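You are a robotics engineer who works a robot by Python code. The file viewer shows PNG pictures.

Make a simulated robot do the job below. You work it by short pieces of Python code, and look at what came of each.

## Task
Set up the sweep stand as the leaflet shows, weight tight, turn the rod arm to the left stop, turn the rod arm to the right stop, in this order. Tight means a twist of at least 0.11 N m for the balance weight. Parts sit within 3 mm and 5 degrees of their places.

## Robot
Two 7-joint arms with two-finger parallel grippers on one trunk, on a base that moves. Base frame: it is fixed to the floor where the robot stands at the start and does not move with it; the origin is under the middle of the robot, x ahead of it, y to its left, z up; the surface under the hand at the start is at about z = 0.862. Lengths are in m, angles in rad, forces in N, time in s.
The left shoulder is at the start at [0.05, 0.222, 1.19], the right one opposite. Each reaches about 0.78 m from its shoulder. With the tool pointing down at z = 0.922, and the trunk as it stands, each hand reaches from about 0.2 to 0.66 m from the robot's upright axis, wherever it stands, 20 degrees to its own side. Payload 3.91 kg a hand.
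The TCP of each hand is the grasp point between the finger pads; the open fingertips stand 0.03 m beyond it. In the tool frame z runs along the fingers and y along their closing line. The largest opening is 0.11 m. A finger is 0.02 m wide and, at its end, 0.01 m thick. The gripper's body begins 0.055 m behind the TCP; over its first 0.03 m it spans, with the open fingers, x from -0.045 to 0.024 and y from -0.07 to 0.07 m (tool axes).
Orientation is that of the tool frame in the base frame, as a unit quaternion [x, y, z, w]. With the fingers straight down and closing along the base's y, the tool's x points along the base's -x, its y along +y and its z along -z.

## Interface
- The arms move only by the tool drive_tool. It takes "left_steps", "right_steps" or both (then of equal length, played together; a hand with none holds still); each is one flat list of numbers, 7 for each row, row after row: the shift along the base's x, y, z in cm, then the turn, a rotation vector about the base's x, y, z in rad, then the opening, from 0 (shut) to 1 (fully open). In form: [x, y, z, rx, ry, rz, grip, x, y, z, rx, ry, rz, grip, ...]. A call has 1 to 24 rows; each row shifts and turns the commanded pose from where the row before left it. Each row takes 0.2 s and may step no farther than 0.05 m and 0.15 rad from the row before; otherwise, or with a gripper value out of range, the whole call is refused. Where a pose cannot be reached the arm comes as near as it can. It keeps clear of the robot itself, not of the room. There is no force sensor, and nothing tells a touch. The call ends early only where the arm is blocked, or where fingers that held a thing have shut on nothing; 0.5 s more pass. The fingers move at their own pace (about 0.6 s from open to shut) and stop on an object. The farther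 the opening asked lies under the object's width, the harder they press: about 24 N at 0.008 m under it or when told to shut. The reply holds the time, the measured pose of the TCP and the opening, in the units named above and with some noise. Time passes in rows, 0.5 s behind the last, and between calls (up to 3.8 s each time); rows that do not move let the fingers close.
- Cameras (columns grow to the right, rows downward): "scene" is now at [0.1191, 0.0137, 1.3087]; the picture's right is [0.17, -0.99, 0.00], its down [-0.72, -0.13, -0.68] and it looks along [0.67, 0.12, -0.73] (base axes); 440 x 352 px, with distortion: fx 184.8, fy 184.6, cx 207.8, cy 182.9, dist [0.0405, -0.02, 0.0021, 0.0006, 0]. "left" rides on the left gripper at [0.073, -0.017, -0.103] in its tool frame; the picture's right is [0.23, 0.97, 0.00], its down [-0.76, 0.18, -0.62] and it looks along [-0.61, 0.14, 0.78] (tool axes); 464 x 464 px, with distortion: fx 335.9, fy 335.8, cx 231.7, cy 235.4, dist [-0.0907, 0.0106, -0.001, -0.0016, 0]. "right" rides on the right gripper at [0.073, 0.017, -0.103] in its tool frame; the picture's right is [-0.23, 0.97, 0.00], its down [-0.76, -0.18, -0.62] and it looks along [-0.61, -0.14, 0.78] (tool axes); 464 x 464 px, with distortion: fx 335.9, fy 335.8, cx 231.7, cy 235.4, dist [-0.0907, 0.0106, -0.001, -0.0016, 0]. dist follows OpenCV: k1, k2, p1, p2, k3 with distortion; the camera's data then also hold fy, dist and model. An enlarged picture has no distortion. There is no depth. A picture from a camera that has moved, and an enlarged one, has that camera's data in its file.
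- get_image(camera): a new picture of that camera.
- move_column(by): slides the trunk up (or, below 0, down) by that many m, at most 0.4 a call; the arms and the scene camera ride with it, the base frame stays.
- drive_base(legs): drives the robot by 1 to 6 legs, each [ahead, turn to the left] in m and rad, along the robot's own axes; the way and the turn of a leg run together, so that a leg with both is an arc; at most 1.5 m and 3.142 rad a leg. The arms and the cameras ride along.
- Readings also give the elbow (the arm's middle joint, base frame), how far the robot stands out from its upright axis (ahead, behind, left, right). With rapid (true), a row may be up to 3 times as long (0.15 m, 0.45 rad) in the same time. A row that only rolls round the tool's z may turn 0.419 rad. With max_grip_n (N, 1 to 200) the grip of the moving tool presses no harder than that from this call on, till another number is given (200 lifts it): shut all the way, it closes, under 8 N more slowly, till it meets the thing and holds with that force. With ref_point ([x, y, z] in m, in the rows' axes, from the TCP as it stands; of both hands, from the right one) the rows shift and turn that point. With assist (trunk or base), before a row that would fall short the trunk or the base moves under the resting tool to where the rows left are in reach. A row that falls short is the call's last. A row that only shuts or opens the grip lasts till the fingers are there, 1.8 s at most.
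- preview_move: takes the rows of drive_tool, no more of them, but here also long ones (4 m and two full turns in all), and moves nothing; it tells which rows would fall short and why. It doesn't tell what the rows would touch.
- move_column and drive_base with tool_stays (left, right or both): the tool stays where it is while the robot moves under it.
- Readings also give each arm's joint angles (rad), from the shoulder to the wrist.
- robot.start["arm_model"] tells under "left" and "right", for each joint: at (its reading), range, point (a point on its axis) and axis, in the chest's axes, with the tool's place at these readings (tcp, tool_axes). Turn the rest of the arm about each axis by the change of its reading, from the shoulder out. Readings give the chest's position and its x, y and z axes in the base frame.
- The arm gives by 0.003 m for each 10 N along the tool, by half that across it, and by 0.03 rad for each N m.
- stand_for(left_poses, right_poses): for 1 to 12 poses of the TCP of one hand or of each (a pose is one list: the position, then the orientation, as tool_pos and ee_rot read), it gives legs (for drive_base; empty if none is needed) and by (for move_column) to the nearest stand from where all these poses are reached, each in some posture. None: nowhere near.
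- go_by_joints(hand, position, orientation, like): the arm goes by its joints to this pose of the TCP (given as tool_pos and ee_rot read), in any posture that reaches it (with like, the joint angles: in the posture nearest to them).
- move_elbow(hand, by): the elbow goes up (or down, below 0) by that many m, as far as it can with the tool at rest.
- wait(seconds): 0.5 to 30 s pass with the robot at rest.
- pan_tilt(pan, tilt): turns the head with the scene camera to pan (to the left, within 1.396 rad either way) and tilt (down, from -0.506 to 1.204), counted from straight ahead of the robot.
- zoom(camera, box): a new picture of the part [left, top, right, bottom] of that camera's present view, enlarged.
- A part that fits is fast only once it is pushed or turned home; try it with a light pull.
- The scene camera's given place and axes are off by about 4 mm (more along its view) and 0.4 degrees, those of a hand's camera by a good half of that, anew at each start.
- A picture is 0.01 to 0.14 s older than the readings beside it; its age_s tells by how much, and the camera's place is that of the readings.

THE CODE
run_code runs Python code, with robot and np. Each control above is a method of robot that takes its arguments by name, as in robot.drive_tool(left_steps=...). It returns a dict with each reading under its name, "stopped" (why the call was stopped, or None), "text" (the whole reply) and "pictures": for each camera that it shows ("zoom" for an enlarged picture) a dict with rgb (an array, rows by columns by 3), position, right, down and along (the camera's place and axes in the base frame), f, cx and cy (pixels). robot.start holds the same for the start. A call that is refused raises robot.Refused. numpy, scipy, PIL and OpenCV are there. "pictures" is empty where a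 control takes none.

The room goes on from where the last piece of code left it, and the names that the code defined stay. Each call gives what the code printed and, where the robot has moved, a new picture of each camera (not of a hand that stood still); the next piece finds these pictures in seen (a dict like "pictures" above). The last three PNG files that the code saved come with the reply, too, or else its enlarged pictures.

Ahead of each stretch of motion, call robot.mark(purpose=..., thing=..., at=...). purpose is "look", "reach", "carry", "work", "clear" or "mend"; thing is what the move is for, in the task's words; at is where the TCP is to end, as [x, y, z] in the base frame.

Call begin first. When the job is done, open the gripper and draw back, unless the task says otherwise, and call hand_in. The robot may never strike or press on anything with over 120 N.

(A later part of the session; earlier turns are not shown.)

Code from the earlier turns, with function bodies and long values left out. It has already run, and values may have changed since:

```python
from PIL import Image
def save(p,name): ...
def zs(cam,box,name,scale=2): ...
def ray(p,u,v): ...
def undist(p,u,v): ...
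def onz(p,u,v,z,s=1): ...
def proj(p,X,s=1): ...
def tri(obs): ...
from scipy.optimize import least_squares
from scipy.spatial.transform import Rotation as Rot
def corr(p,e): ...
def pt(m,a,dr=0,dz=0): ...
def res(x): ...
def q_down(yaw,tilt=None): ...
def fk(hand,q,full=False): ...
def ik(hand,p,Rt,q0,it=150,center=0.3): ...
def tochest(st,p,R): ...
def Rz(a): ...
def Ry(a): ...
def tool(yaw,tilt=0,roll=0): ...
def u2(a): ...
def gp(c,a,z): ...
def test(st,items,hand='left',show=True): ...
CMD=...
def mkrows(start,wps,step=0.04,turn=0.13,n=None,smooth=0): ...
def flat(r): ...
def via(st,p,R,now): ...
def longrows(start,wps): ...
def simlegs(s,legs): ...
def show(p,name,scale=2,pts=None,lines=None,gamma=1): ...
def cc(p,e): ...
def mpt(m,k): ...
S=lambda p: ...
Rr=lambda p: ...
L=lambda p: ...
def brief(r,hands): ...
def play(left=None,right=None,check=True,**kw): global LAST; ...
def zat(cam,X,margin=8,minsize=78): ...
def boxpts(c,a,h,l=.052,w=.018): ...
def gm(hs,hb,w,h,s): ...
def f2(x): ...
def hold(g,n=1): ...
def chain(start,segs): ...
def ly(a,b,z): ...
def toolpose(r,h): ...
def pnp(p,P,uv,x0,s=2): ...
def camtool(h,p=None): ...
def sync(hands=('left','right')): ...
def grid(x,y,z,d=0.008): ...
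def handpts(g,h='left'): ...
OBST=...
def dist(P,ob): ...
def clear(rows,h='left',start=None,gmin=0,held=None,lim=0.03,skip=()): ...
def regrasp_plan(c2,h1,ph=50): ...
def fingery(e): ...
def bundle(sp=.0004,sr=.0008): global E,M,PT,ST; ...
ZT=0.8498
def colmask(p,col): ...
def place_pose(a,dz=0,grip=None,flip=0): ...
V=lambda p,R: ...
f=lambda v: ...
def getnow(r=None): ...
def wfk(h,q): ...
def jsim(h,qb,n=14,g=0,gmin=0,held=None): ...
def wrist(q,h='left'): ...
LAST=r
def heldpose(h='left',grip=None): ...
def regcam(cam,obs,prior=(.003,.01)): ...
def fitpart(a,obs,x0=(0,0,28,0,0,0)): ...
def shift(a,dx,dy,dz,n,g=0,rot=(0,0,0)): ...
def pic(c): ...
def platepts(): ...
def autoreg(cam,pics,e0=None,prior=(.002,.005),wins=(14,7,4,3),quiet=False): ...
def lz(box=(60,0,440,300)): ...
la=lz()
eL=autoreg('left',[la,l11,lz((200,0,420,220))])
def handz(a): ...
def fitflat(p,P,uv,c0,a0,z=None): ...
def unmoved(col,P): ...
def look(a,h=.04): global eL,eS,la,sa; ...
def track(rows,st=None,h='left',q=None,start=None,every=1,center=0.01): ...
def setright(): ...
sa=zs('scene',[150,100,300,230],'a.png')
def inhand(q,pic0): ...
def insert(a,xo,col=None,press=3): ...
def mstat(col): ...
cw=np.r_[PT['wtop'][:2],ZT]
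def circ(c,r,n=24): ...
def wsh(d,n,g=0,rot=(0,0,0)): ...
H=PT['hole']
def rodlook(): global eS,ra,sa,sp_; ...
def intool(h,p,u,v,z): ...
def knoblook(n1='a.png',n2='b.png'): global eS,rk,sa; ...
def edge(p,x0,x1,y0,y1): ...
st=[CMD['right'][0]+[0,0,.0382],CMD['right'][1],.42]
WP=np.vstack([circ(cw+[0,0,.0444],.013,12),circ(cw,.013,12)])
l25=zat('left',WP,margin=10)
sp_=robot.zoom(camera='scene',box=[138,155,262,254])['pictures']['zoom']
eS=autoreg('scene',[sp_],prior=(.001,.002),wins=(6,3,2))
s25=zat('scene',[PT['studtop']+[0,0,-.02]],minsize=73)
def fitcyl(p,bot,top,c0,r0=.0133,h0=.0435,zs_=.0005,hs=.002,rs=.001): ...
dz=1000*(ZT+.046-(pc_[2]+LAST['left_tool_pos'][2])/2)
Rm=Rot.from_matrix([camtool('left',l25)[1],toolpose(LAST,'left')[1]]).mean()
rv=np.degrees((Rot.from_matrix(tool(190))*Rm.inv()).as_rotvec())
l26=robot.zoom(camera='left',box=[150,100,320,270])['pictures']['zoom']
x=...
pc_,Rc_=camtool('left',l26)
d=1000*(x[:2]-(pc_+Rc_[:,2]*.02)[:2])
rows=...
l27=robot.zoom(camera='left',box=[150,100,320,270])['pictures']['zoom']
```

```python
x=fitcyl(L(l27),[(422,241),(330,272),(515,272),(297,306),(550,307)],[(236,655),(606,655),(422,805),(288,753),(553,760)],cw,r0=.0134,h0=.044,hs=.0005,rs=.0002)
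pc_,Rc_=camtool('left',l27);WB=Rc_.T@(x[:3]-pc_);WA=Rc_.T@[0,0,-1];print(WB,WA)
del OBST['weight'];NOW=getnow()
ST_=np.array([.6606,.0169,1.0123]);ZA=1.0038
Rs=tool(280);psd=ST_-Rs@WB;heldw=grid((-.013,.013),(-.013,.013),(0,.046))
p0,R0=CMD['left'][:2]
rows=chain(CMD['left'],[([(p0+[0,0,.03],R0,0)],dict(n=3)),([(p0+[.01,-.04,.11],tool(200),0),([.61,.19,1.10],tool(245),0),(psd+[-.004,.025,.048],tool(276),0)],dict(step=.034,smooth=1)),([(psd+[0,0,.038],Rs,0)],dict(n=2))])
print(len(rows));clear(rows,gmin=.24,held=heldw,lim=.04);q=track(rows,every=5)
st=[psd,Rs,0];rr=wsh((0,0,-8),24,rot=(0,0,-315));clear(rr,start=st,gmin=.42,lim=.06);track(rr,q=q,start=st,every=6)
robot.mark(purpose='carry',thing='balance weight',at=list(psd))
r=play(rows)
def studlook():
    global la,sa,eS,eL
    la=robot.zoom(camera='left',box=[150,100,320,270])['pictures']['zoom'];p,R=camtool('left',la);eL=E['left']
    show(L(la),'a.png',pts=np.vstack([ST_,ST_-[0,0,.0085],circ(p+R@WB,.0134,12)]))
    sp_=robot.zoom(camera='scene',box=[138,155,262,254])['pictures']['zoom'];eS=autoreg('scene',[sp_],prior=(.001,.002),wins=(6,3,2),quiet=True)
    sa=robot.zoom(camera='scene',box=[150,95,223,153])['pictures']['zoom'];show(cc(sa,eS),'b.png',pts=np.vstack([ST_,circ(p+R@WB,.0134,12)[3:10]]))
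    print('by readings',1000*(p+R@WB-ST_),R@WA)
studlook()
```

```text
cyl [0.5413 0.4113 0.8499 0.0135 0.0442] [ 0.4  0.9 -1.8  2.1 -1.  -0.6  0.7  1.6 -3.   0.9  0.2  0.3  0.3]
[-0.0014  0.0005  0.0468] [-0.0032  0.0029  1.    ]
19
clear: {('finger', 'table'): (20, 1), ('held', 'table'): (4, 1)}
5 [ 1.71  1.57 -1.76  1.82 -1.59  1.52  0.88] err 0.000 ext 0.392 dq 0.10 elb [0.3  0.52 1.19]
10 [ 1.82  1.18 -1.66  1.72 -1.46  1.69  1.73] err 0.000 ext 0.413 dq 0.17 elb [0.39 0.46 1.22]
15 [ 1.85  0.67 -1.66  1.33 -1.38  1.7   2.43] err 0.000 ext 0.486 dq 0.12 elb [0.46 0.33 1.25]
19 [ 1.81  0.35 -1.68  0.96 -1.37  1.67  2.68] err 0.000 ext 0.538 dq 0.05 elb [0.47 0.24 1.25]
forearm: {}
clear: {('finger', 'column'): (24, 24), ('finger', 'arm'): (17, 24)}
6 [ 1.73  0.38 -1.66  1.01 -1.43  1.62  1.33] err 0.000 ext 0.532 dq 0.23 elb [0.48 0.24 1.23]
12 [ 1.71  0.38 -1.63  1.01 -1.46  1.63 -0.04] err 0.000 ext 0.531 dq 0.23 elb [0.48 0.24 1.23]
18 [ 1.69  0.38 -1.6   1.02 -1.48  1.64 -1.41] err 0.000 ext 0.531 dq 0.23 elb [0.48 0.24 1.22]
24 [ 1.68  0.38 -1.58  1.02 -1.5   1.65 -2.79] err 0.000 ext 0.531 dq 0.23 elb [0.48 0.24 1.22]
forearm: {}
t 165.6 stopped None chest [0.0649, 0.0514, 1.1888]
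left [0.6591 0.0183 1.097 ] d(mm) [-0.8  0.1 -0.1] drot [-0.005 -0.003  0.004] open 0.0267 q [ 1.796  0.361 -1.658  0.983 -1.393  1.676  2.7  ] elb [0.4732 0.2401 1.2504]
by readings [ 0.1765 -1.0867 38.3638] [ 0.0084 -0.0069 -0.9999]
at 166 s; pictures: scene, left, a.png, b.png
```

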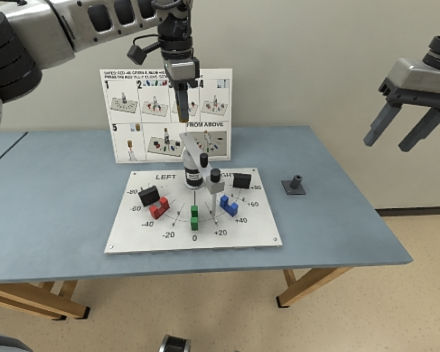

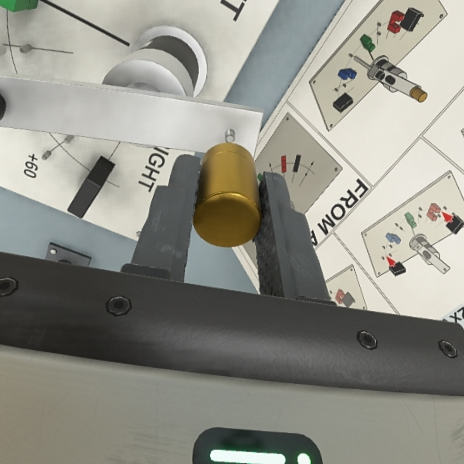

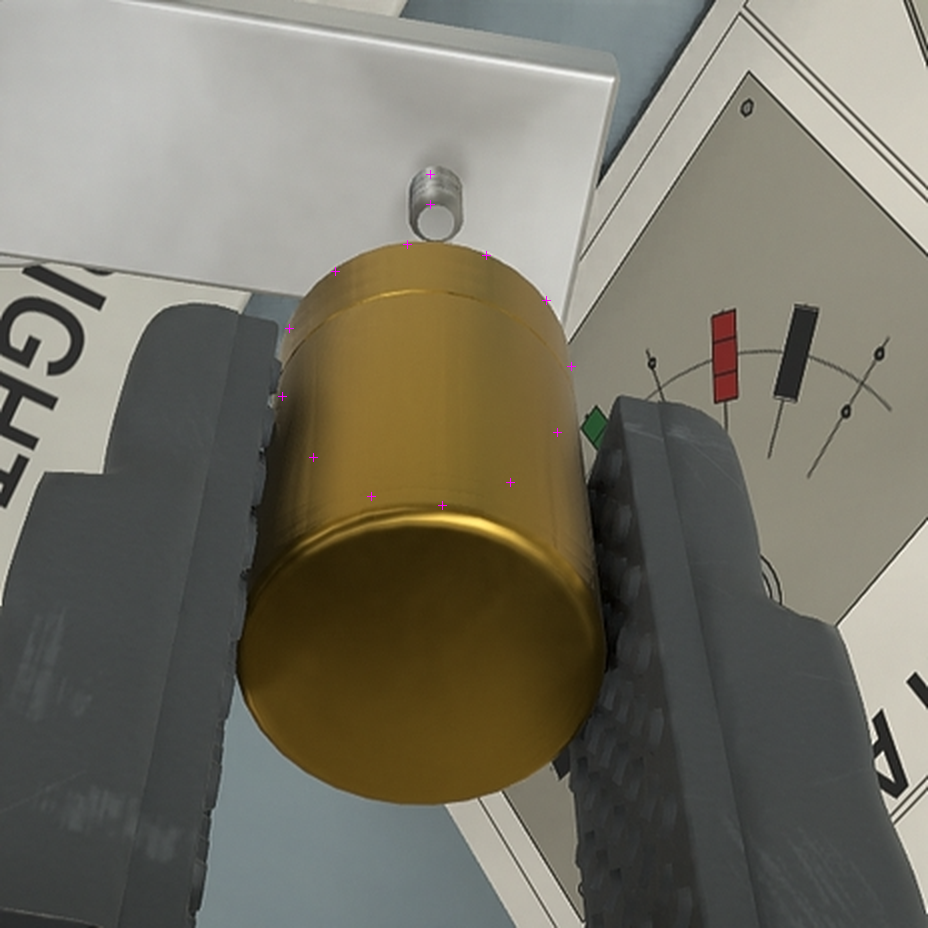

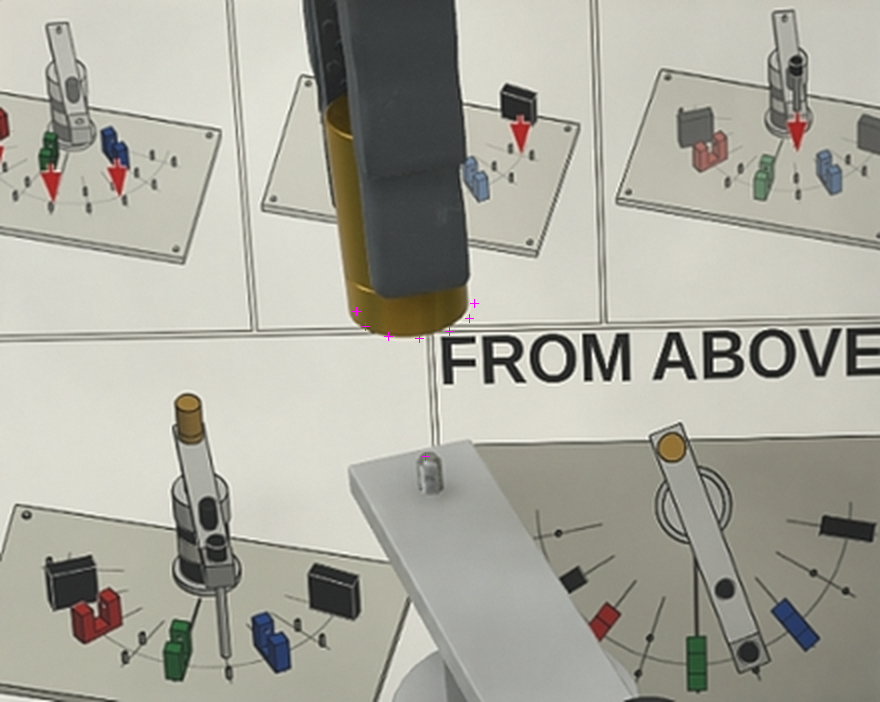

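```python
p,R=camtool('left',la);uc=proj(L(la),p+R@WB,2)[0]
A,e1=tri([(L(la),436,222,2),(cc(sa,eS),428.5,457.5,2)]);B,e2=tri([(L(la),*uc,2),(cc(sa,eS),408.5,307.5,2)]);d=1000*(B-A);print(A,B,d,e1,e2)
ax=(R@WA+toolpose(LAST,'left')[1]@WA+R[:,2]+toolpose(LAST,'left')[1][:,2])/4;rv=np.cross(ax,[0,0,-1]);print(ax,np.degrees(rv))
comp=-1000*np.cross(rv,R@WB)
r=play(wsh((comp[0]-d[0],comp[1]-d[1],-(d[2]-4)),5,rot=np.degrees(rv)))
ST_=np.r_[A[:2],1.0123];studlook()
Image.fromarray(np.asarray(sa['rgb']).astype(np.uint8)[160:270,160:270]).resize((880,880),Image.BICUBIC).save('c.png')
```

```text
[0.662  0.0155 1.0112] [0.6605 0.0167 1.0512] [-1.5712  1.2558 40.0267] [0.0006, 0.0006] [0.0006, 0.0006]
[ 0.0058 -0.0062 -1.    ] [0.353  0.3348 0.    ]
t 166.9 stopped None chest [0.065, 0.0515, 1.1888]
left [0.6596 0.0177 1.0611] d(mm) [-2.2  1.1  0. ] drot [ 0.001 -0.004  0.007] open 0.0267 q [ 1.738  0.363 -1.677  1.    -1.417  1.623  2.707] elb [0.4803 0.2367 1.2352]
by readings [-0.852   0.3288  1.9698] [-0.0006  0.0034 -1.    ]
at 167 s; pictures: scene, left, a.png, b.png, c.png
```

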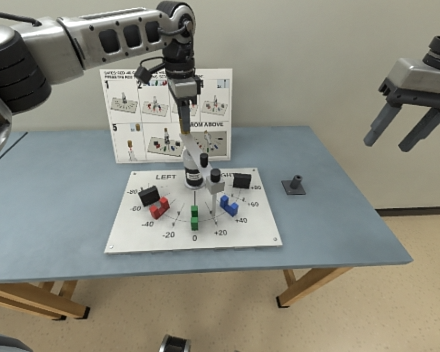

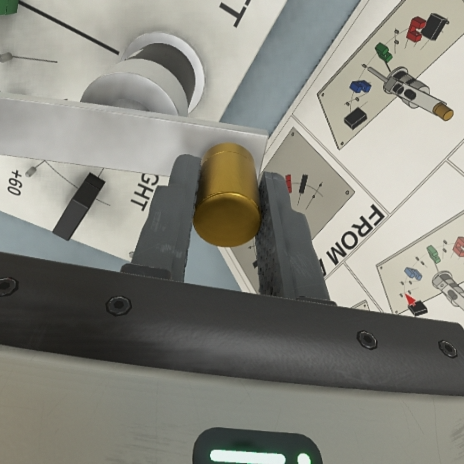

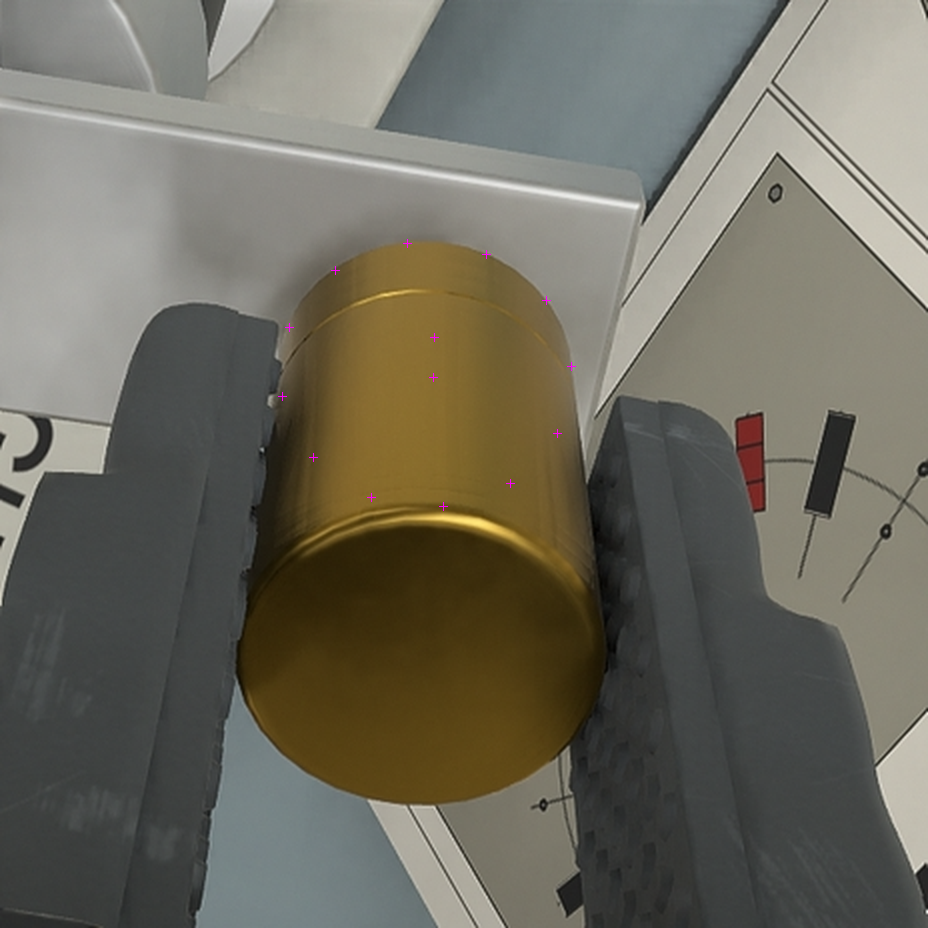

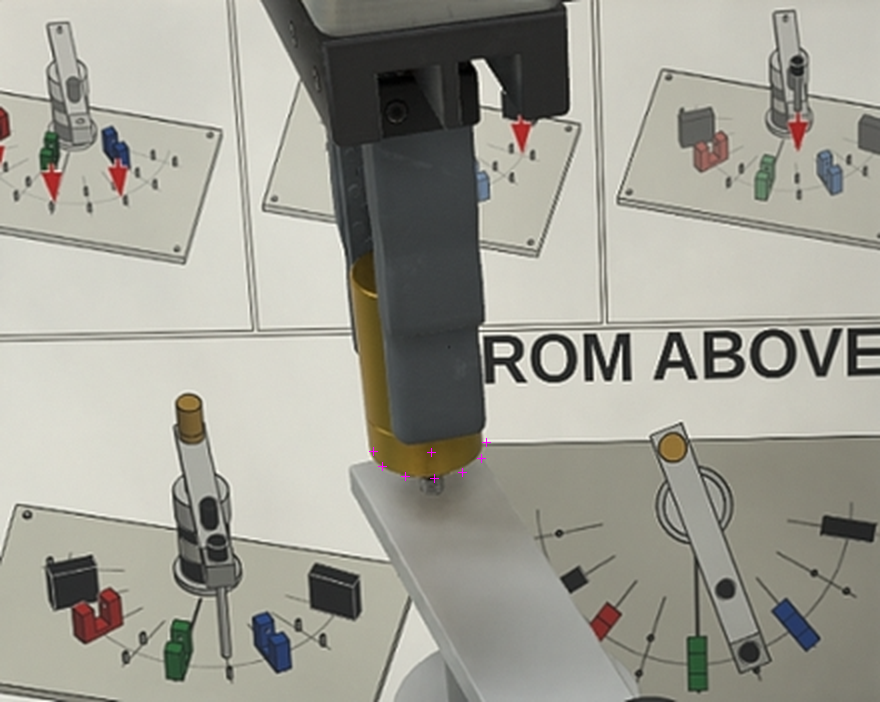

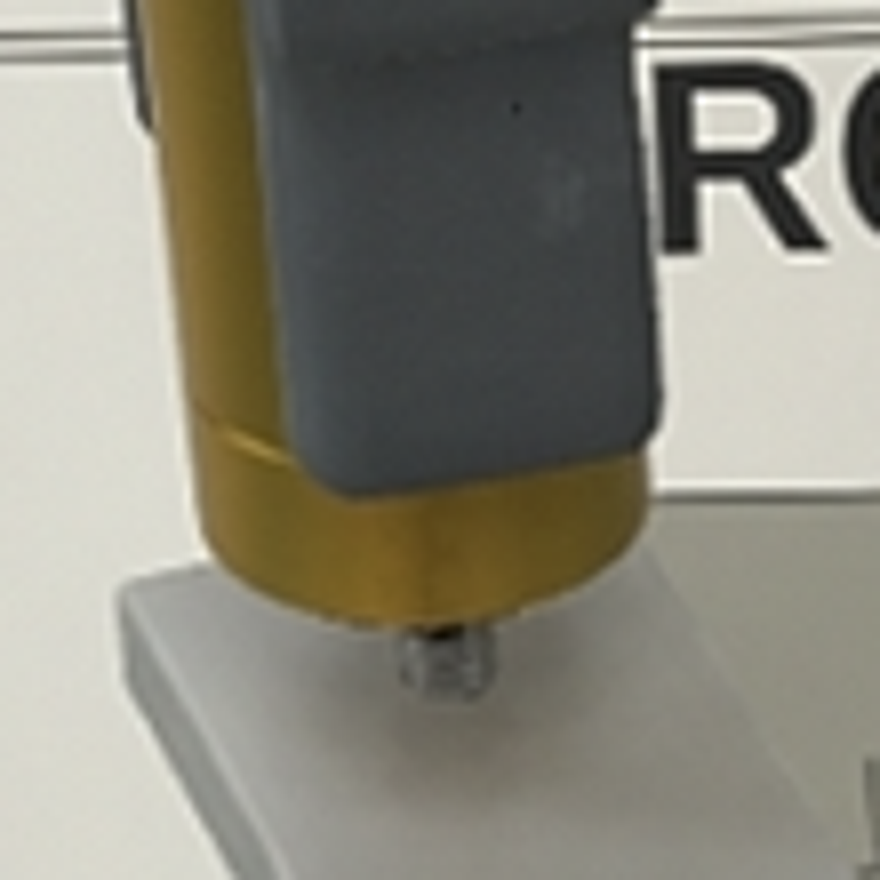

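```python
p2_,R2_=camtool('left',la);Dm=R@R2_.T;old=dict(la);old['position']=p+Dm@(la['position']-p2_)
for k in('right','down','along'): old[k]=Dm@la[k]
c_old=onz(L(old),612,78,1.003,2);c_new=onz(L(la),640,207,1.003,2);An=A+c_new-c_old
d=1000*(p2_+R2_@WB-An);print(d)
robot.mark(purpose='work',thing='balance weight',at=[.661,.016,1.05])
r=play(np.vstack([wsh((-np.clip(d[0],-1.5,1.5),-.35,-1.5),1),wsh((0,0,-5.0),3)]));studlook()
def crop(n='c.png',g=1): Image.fromarray((255*(np.asarray(sa['rgb'])[160:270,160:270]/255.)**g).astype(np.uint8)).resize((880,880),Image.BICUBIC).save(n)
crop()
```

```text
[-0.8056 -0.143   3.0792]
t 168.0 stopped None chest [0.0649, 0.0515, 1.1888]
left [0.6611 0.0162 1.0544] d(mm) [-1.5 -0.1 -0.2] drot [ 0.001 -0.004  0.007] open 0.0267 q [ 1.726  0.358 -1.681  0.991 -1.421  1.613  2.704] elb [0.4776 0.2398 1.2307]
by readings [-0.5566  0.2393 -3.0284] [-0.0002  0.0049 -1.    ]
at 168 s; pictures: scene, left, a.png, b.png, c.png
```

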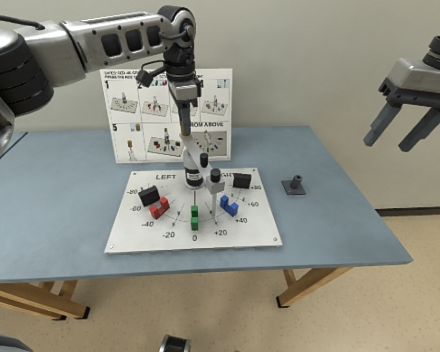

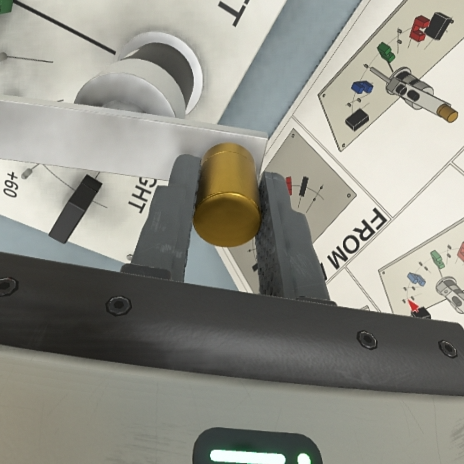

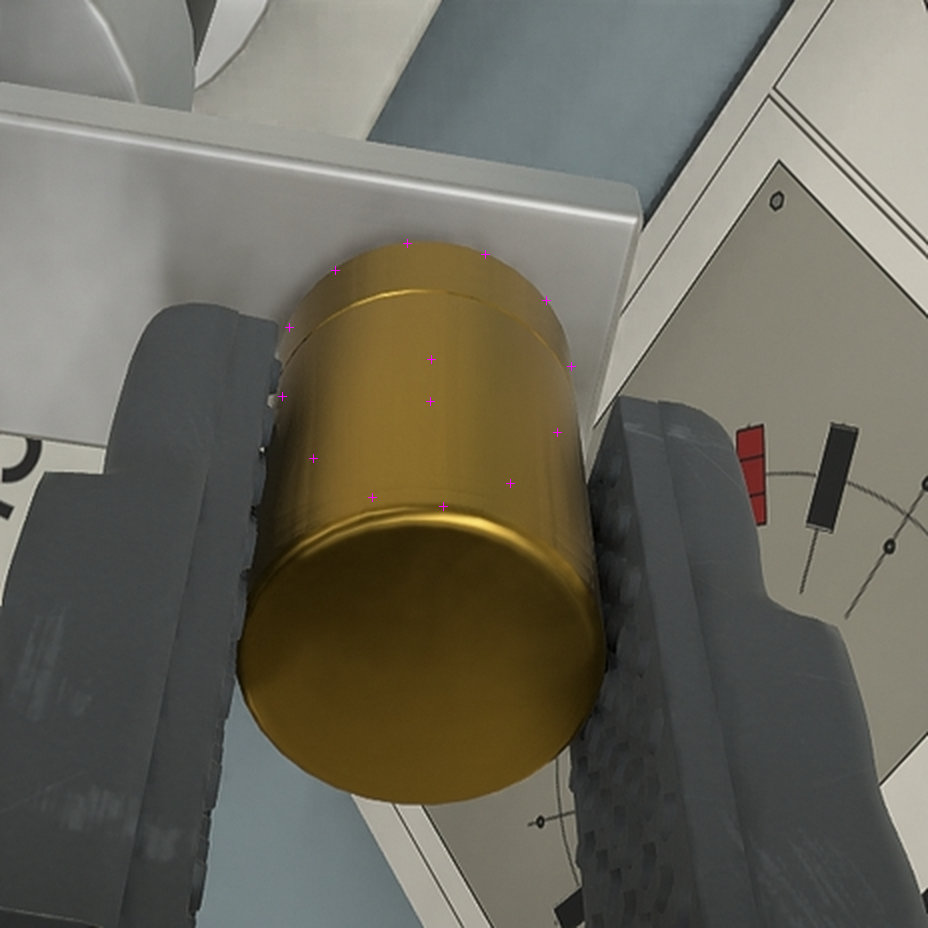

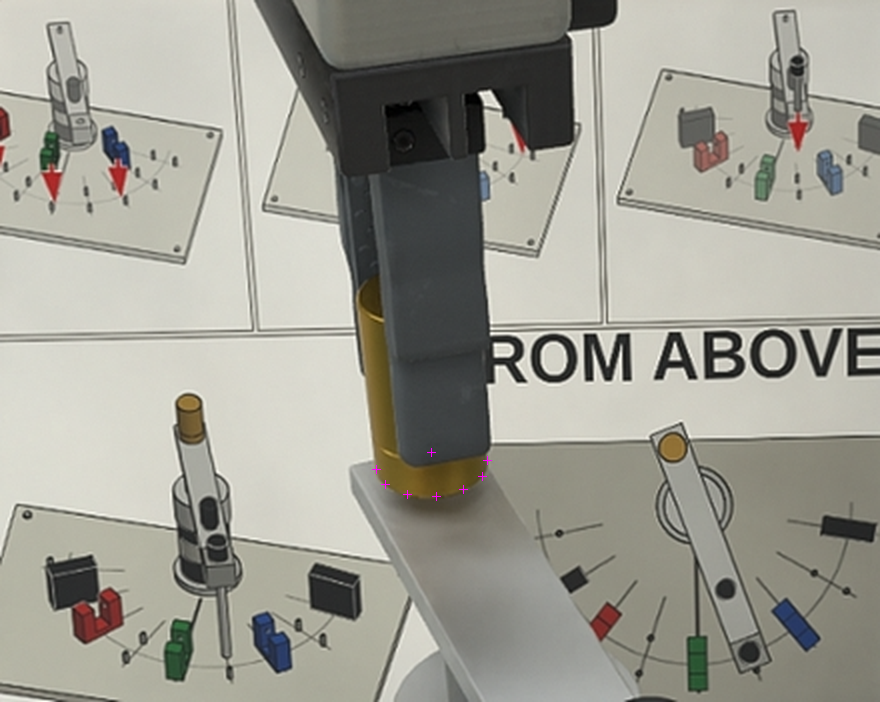

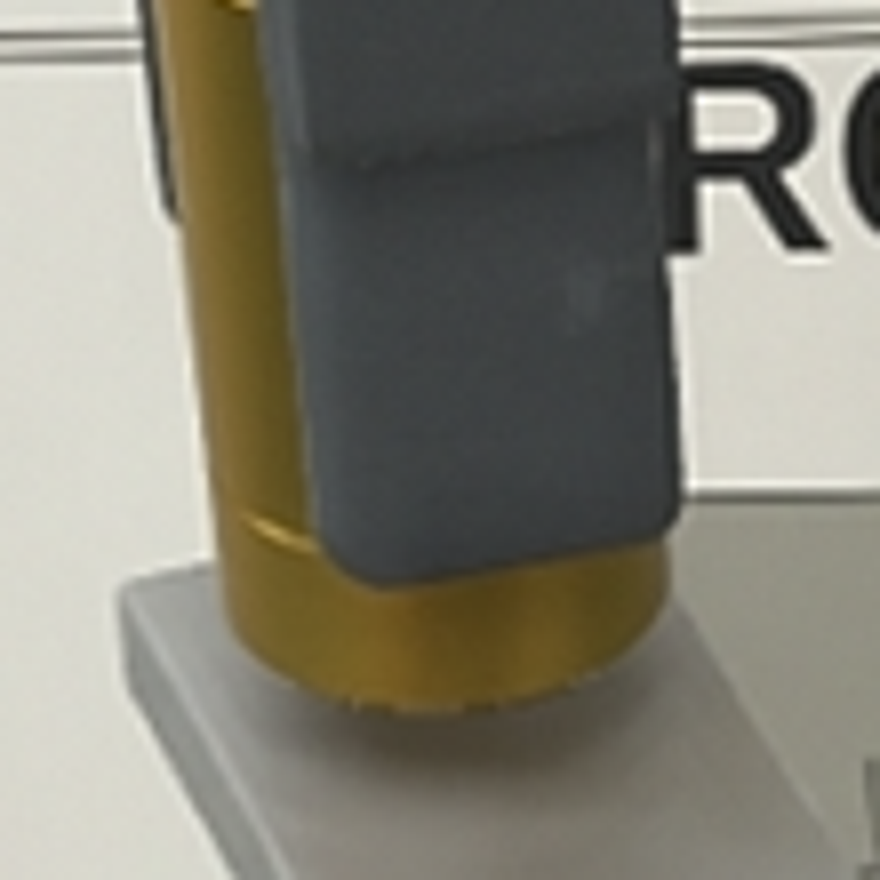

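```python
def wbot():
    a=np.asarray(sa['rgb']).astype(float)[235:268,212:220].mean(1);s=(a[:,0]-a[:,2])/(a[:,0]+a[:,2]);d=-np.diff(s);j=d.argmax();lo=max(0,j-2);w=np.maximum(d[lo:j+3],0)
    return round(2*(235.5+(w@np.arange(lo,lo+len(w)))/w.sum()),1)
print(wbot())
r=play(np.vstack([wsh((0,0,-2.5),2),hold(0)]));studlook();crop();print(wbot())
```

```text
495.6
t 168.7 stopped None chest [0.0647, 0.0515, 1.1888]
left [0.6613 0.0157 1.0538] d(mm) [-1.3 -0.6  1.7] drot [ 0.001 -0.004  0.007] open 0.0267 q [ 1.723  0.36  -1.681  0.997 -1.422  1.607  2.705] elb [0.4797 0.2363 1.2316]
by readings [-0.1171 -0.9907 -5.2666] [ 0.0012  0.0046 -1.    ]
505.7
at 169 s; pictures: scene, a.png, b.png, c.png
```

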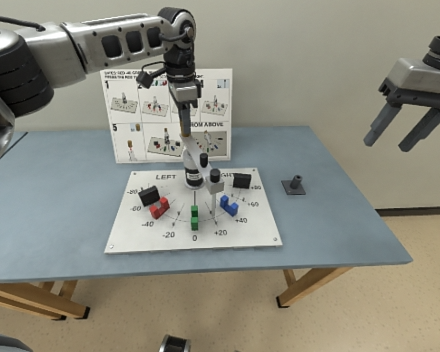

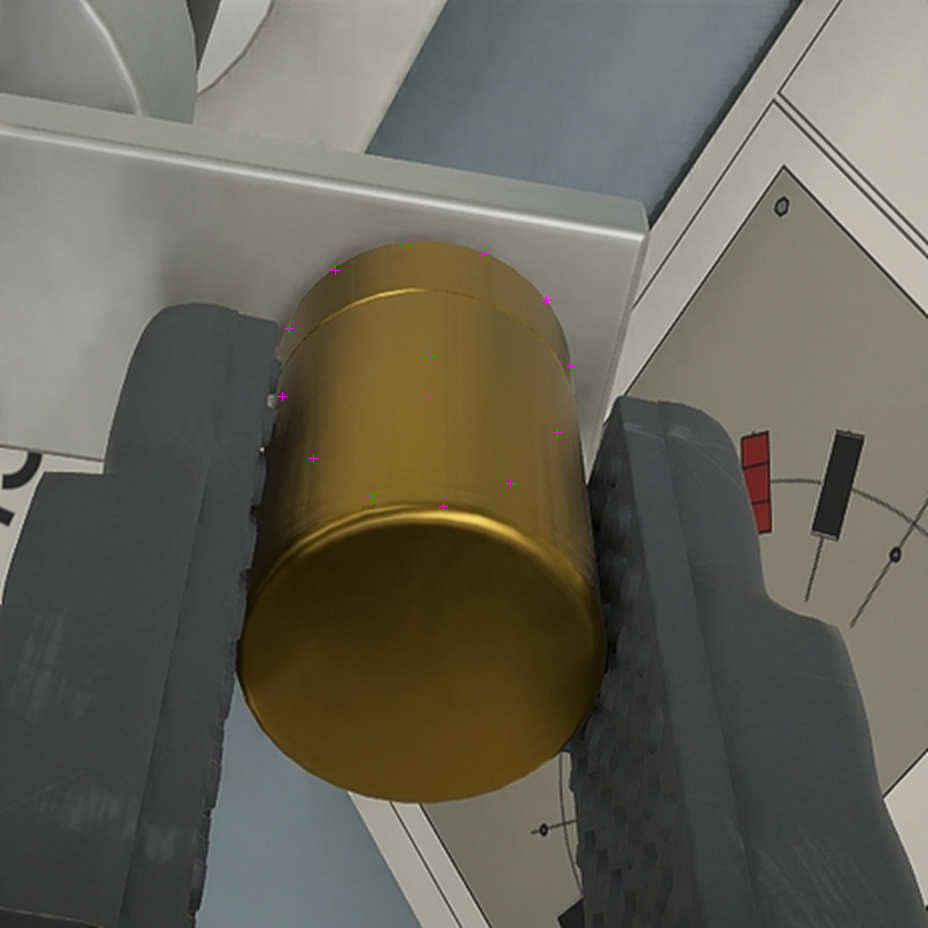

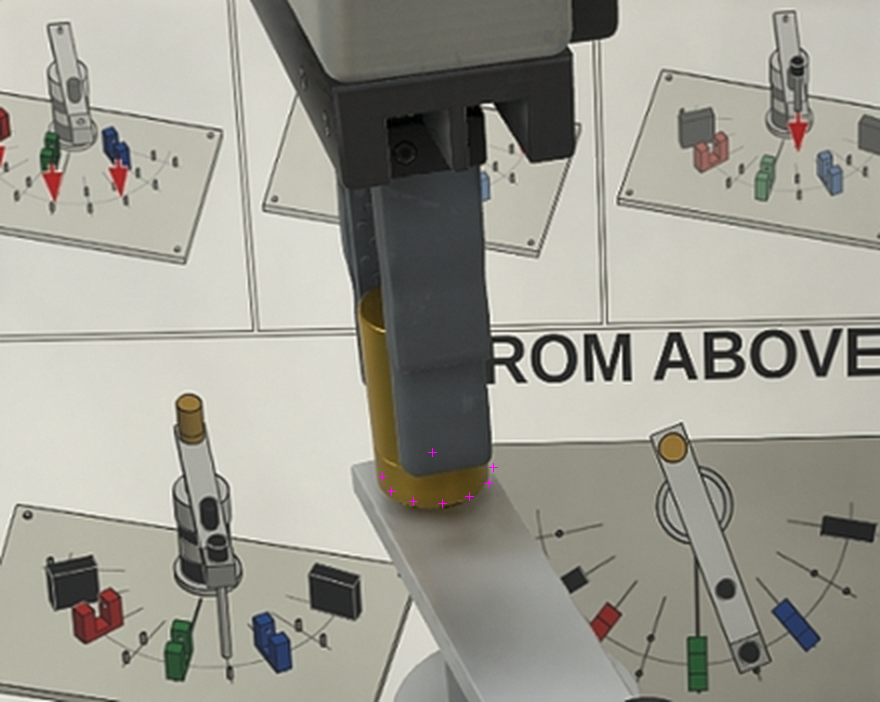

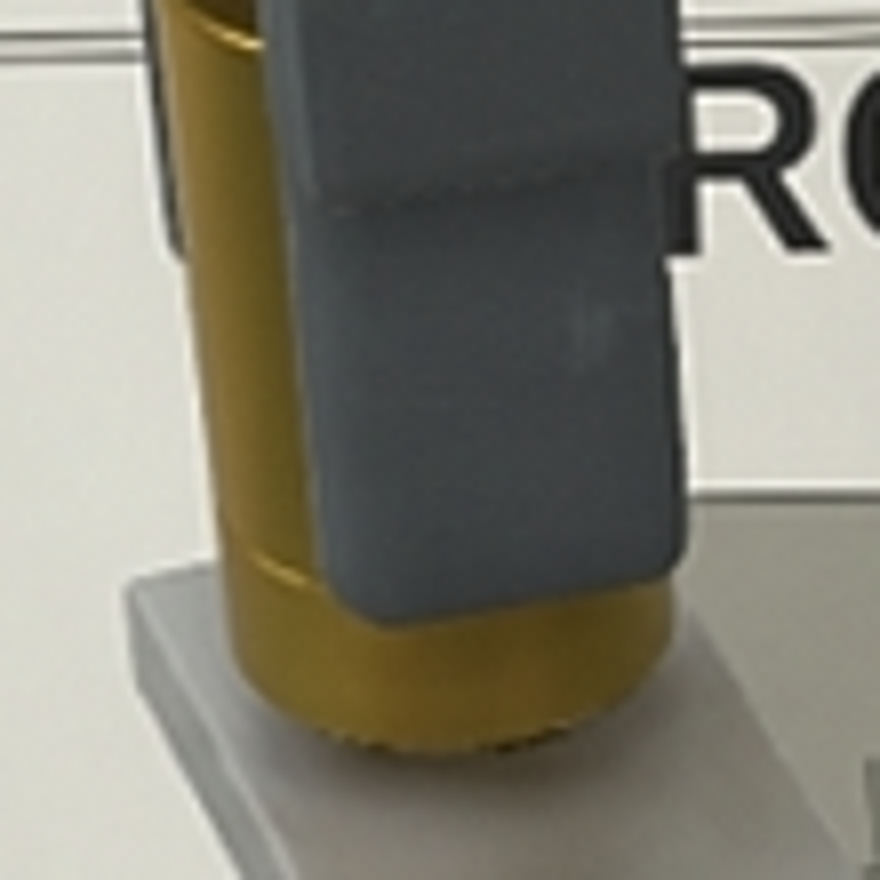

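```python
def screw(deg,n,dz,g=0,off=None):
    R=CMD['left'][1];rows=[];off=np.zeros(3) if off is None else np.r_[off[:2],0]
    for i in range(n):
        rv=R[:,2]*np.radians(deg)/n;R2=Rot.from_rotvec(rv).as_matrix()@R
        rows.append(np.r_[100*(R@off-R2@off)+[0,0,dz/10/n],rv,g]);R=R2
    return np.array(rows)
rows=np.vstack([wsh((0,0,-1.5),1),screw(320,22,-1.2,off=np.array([-.0012,0]))])
robot.mark(purpose='work',thing='balance weight',at=[.661,.016,1.05])
try: r=play(rows,max_grip_n=9)
except robot.Refused as e:
    print(e);r=play(rows,max_grip_n=9,rapid=True)
studlook();crop();print(wbot())
```

```text
t 173.8 stopped None chest [0.0643, 0.0515, 1.1888]
left [0.6606 0.0132 1.0517] d(mm) [-1.2 -2.7  2.3] drot [-0.002 -0.001 -0.004] open 0.0268 q [ 1.655  0.356 -1.541  0.986 -1.538  1.67  -2.885] elb [0.4815 0.2357 1.2121]
by readings [-0.4492 -2.4094 -6.8135] [-0.0008  0.0052 -1.    ]
473.0
at 174 s; pictures: scene, left, a.png, b.png, c.png
```

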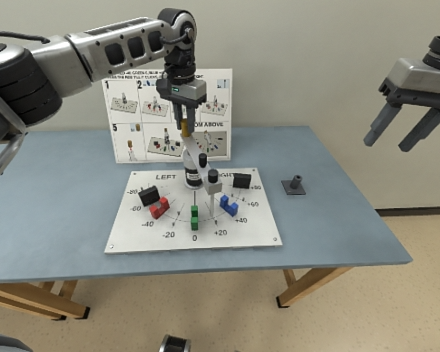

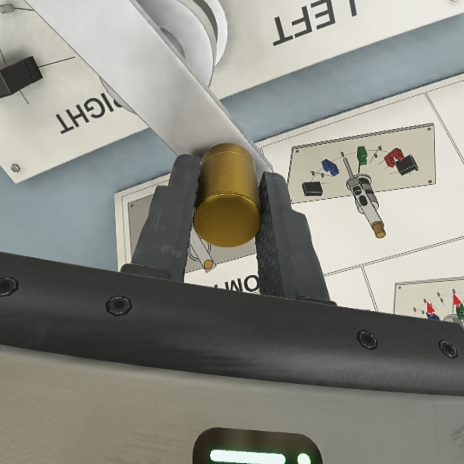

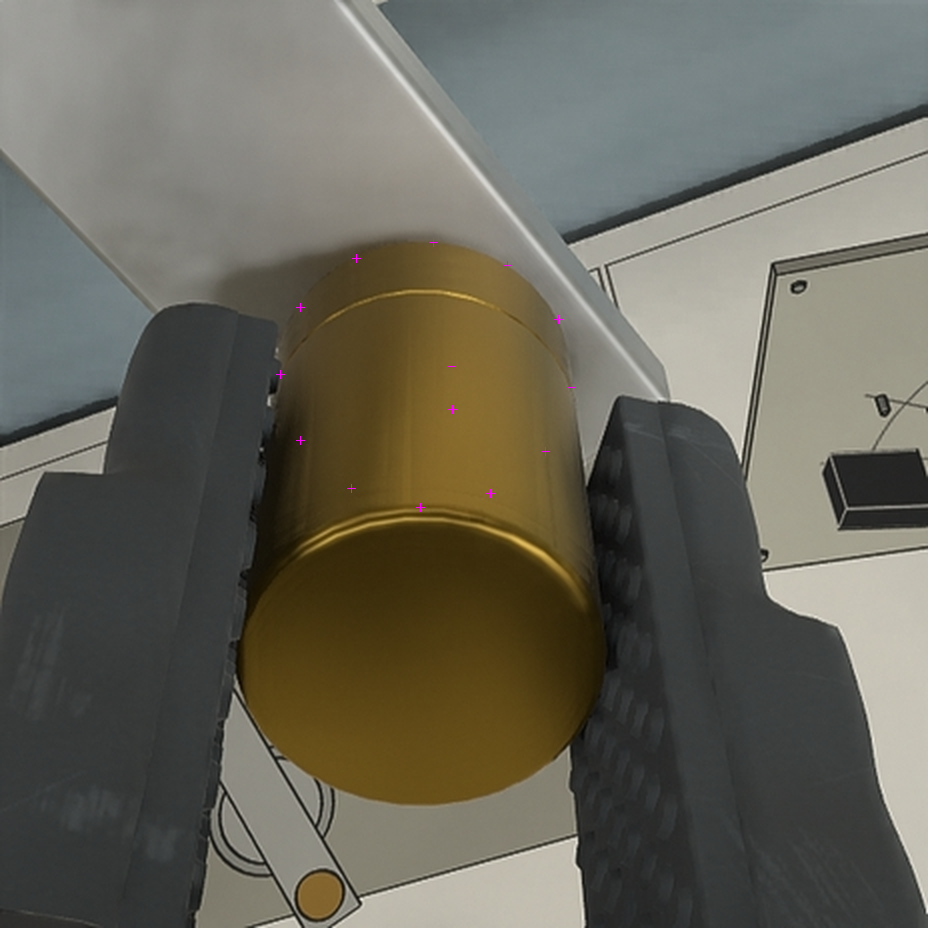

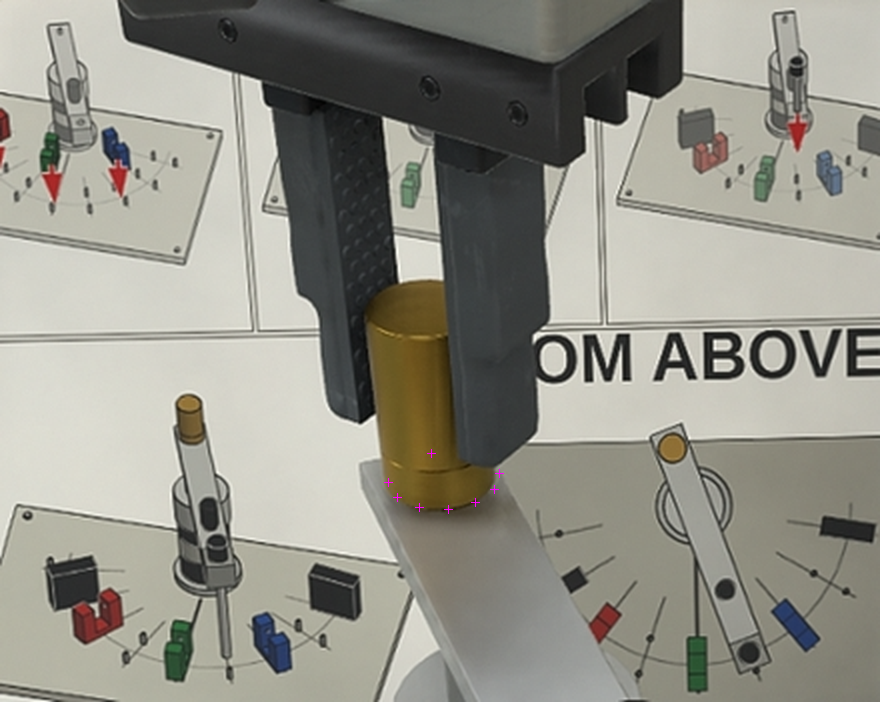

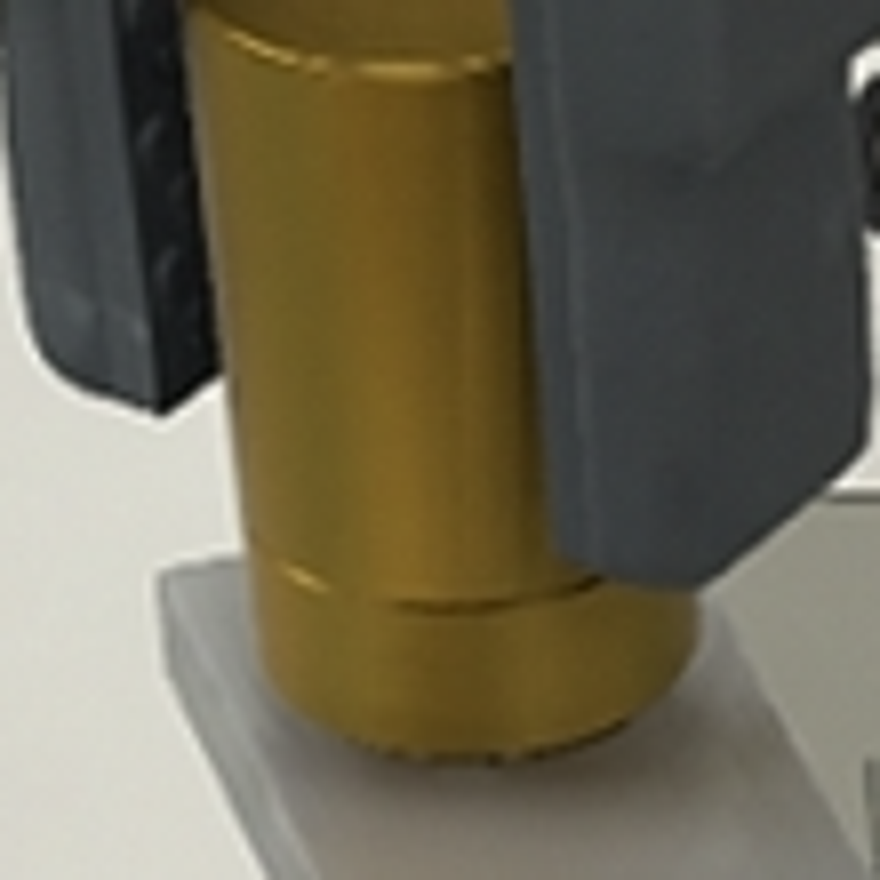

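```python
la1,sa1=la,sa
off=1000*(CMD['left'][1]@[-.0013,0,0])
rows=np.vstack([wsh((0,0,1.8),1),hold(.38)]);back=screw(-322,15,0,g=.38);back[:,:2]+=off[:2]/10/15
r=play(np.vstack([rows,back]));studlook();crop()
```

```text
t 177.8 stopped None chest [0.0647, 0.0515, 1.1885]
left [0.6628 0.0138 1.0501] d(mm) [-0.  -1.2 -1.1] drot [-0.002 -0.004  0.009] open 0.0416 q [ 1.723  0.351 -1.689  0.981 -1.417  1.6    2.738] elb [0.479  0.2356 1.2328]
by readings [ 2.2816 -3.529  -7.9383] [ 0.0002  0.0024 -1.    ]
at 178 s; pictures: scene, left, a.png, b.png, c.png
```

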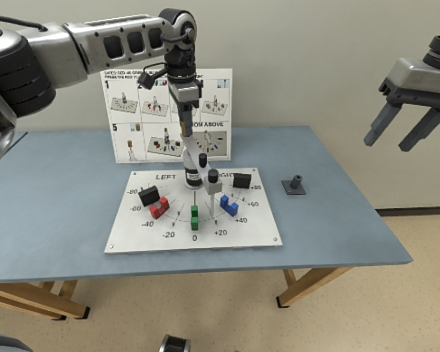

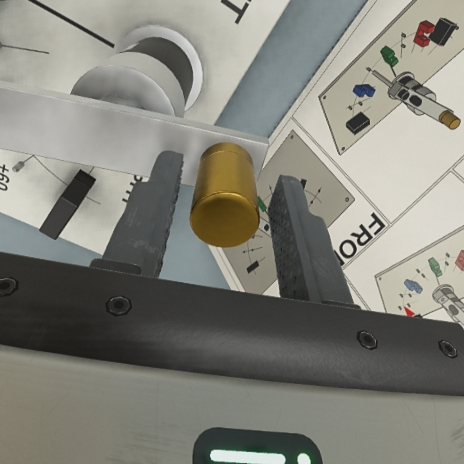

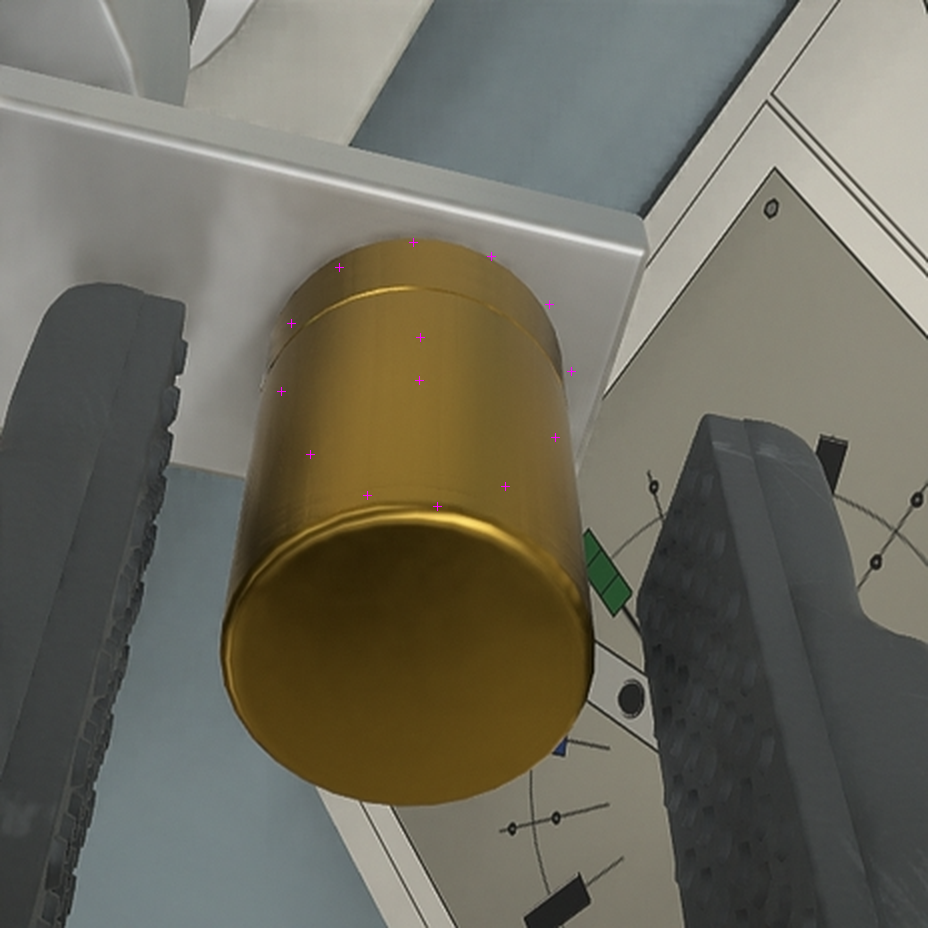

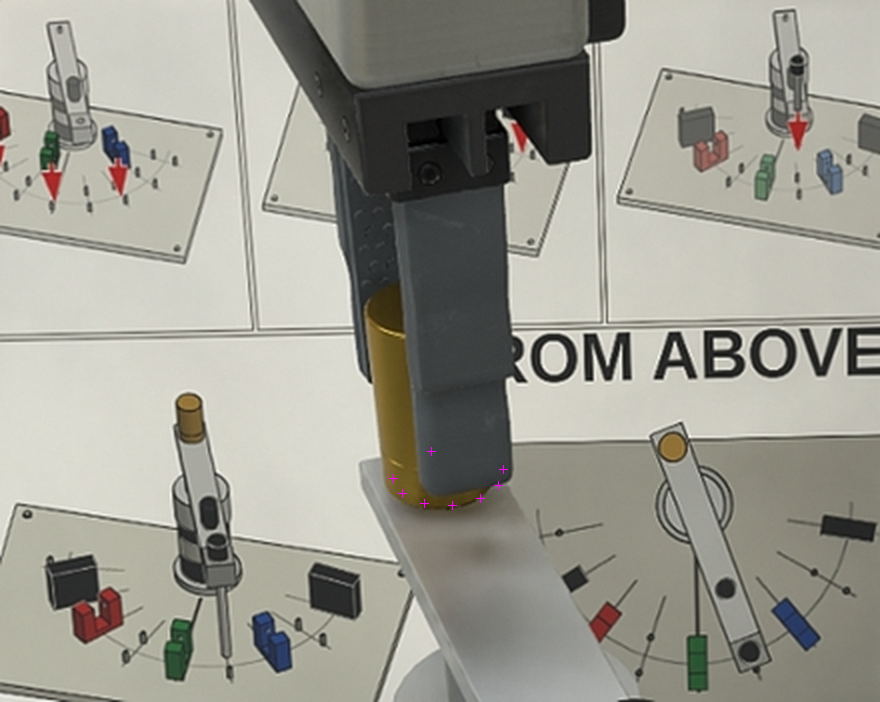

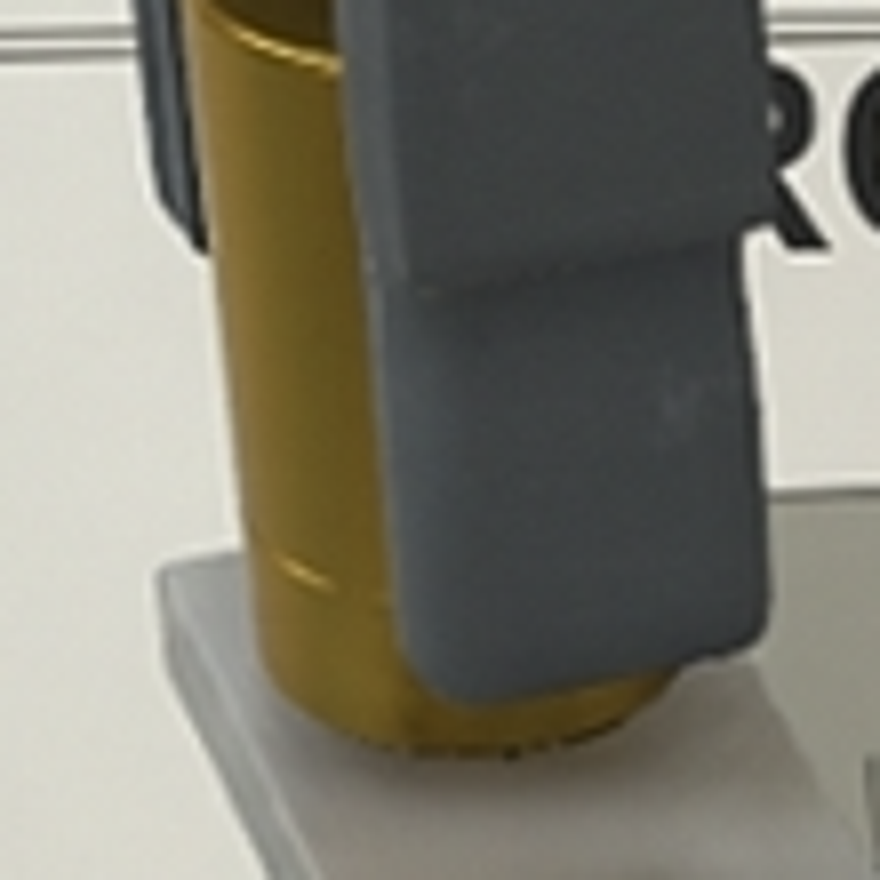

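```python
def wtop_pic(): return robot.zoom(camera='left',box=[188,178,268,258])['pictures']['zoom']
off=1000*(CMD['left'][1]@[-.0003,-.001,0])
r=play(np.vstack([wsh(off,1,.38),hold(0)]),max_grip_n=9);w0=wtop_pic()
r=play(np.vstack([wsh((0,0,-1.0),1),screw(322,20,-1.0)]));w1=wtop_pic()
studlook();crop()
Image.fromarray(np.hstack([w0['rgb'],w1['rgb']]).astype(np.uint8)).save('d.png')
```

```text
t 179.9 stopped None chest [0.0647, 0.0515, 1.1885]
left [0.6614 0.013  1.0507] d(mm) [-0.5 -1.5 -0.5] drot [-0.001 -0.002  0.003] open 0.0269 q [ 1.723  0.354 -1.689  0.988 -1.417  1.6    2.74 ] elb [0.479  0.2339 1.2295]
t 184.5 stopped None chest [0.0645, 0.0516, 1.1885]
left [0.6608 0.0147 1.0496] d(mm) [-1.1  0.2  0.4] drot [-0.004 -0.005  0.   ] open 0.0269 q [ 1.651  0.356 -1.545  0.988 -1.538  1.663 -2.88 ] elb [0.4829 0.2358 1.2142]
by readings [ 0.9283 -1.7312 -9.2056] [ 0.0014  0.0065 -1.    ]
at 185 s; pictures: scene, left, b.png, c.png, d.png
```

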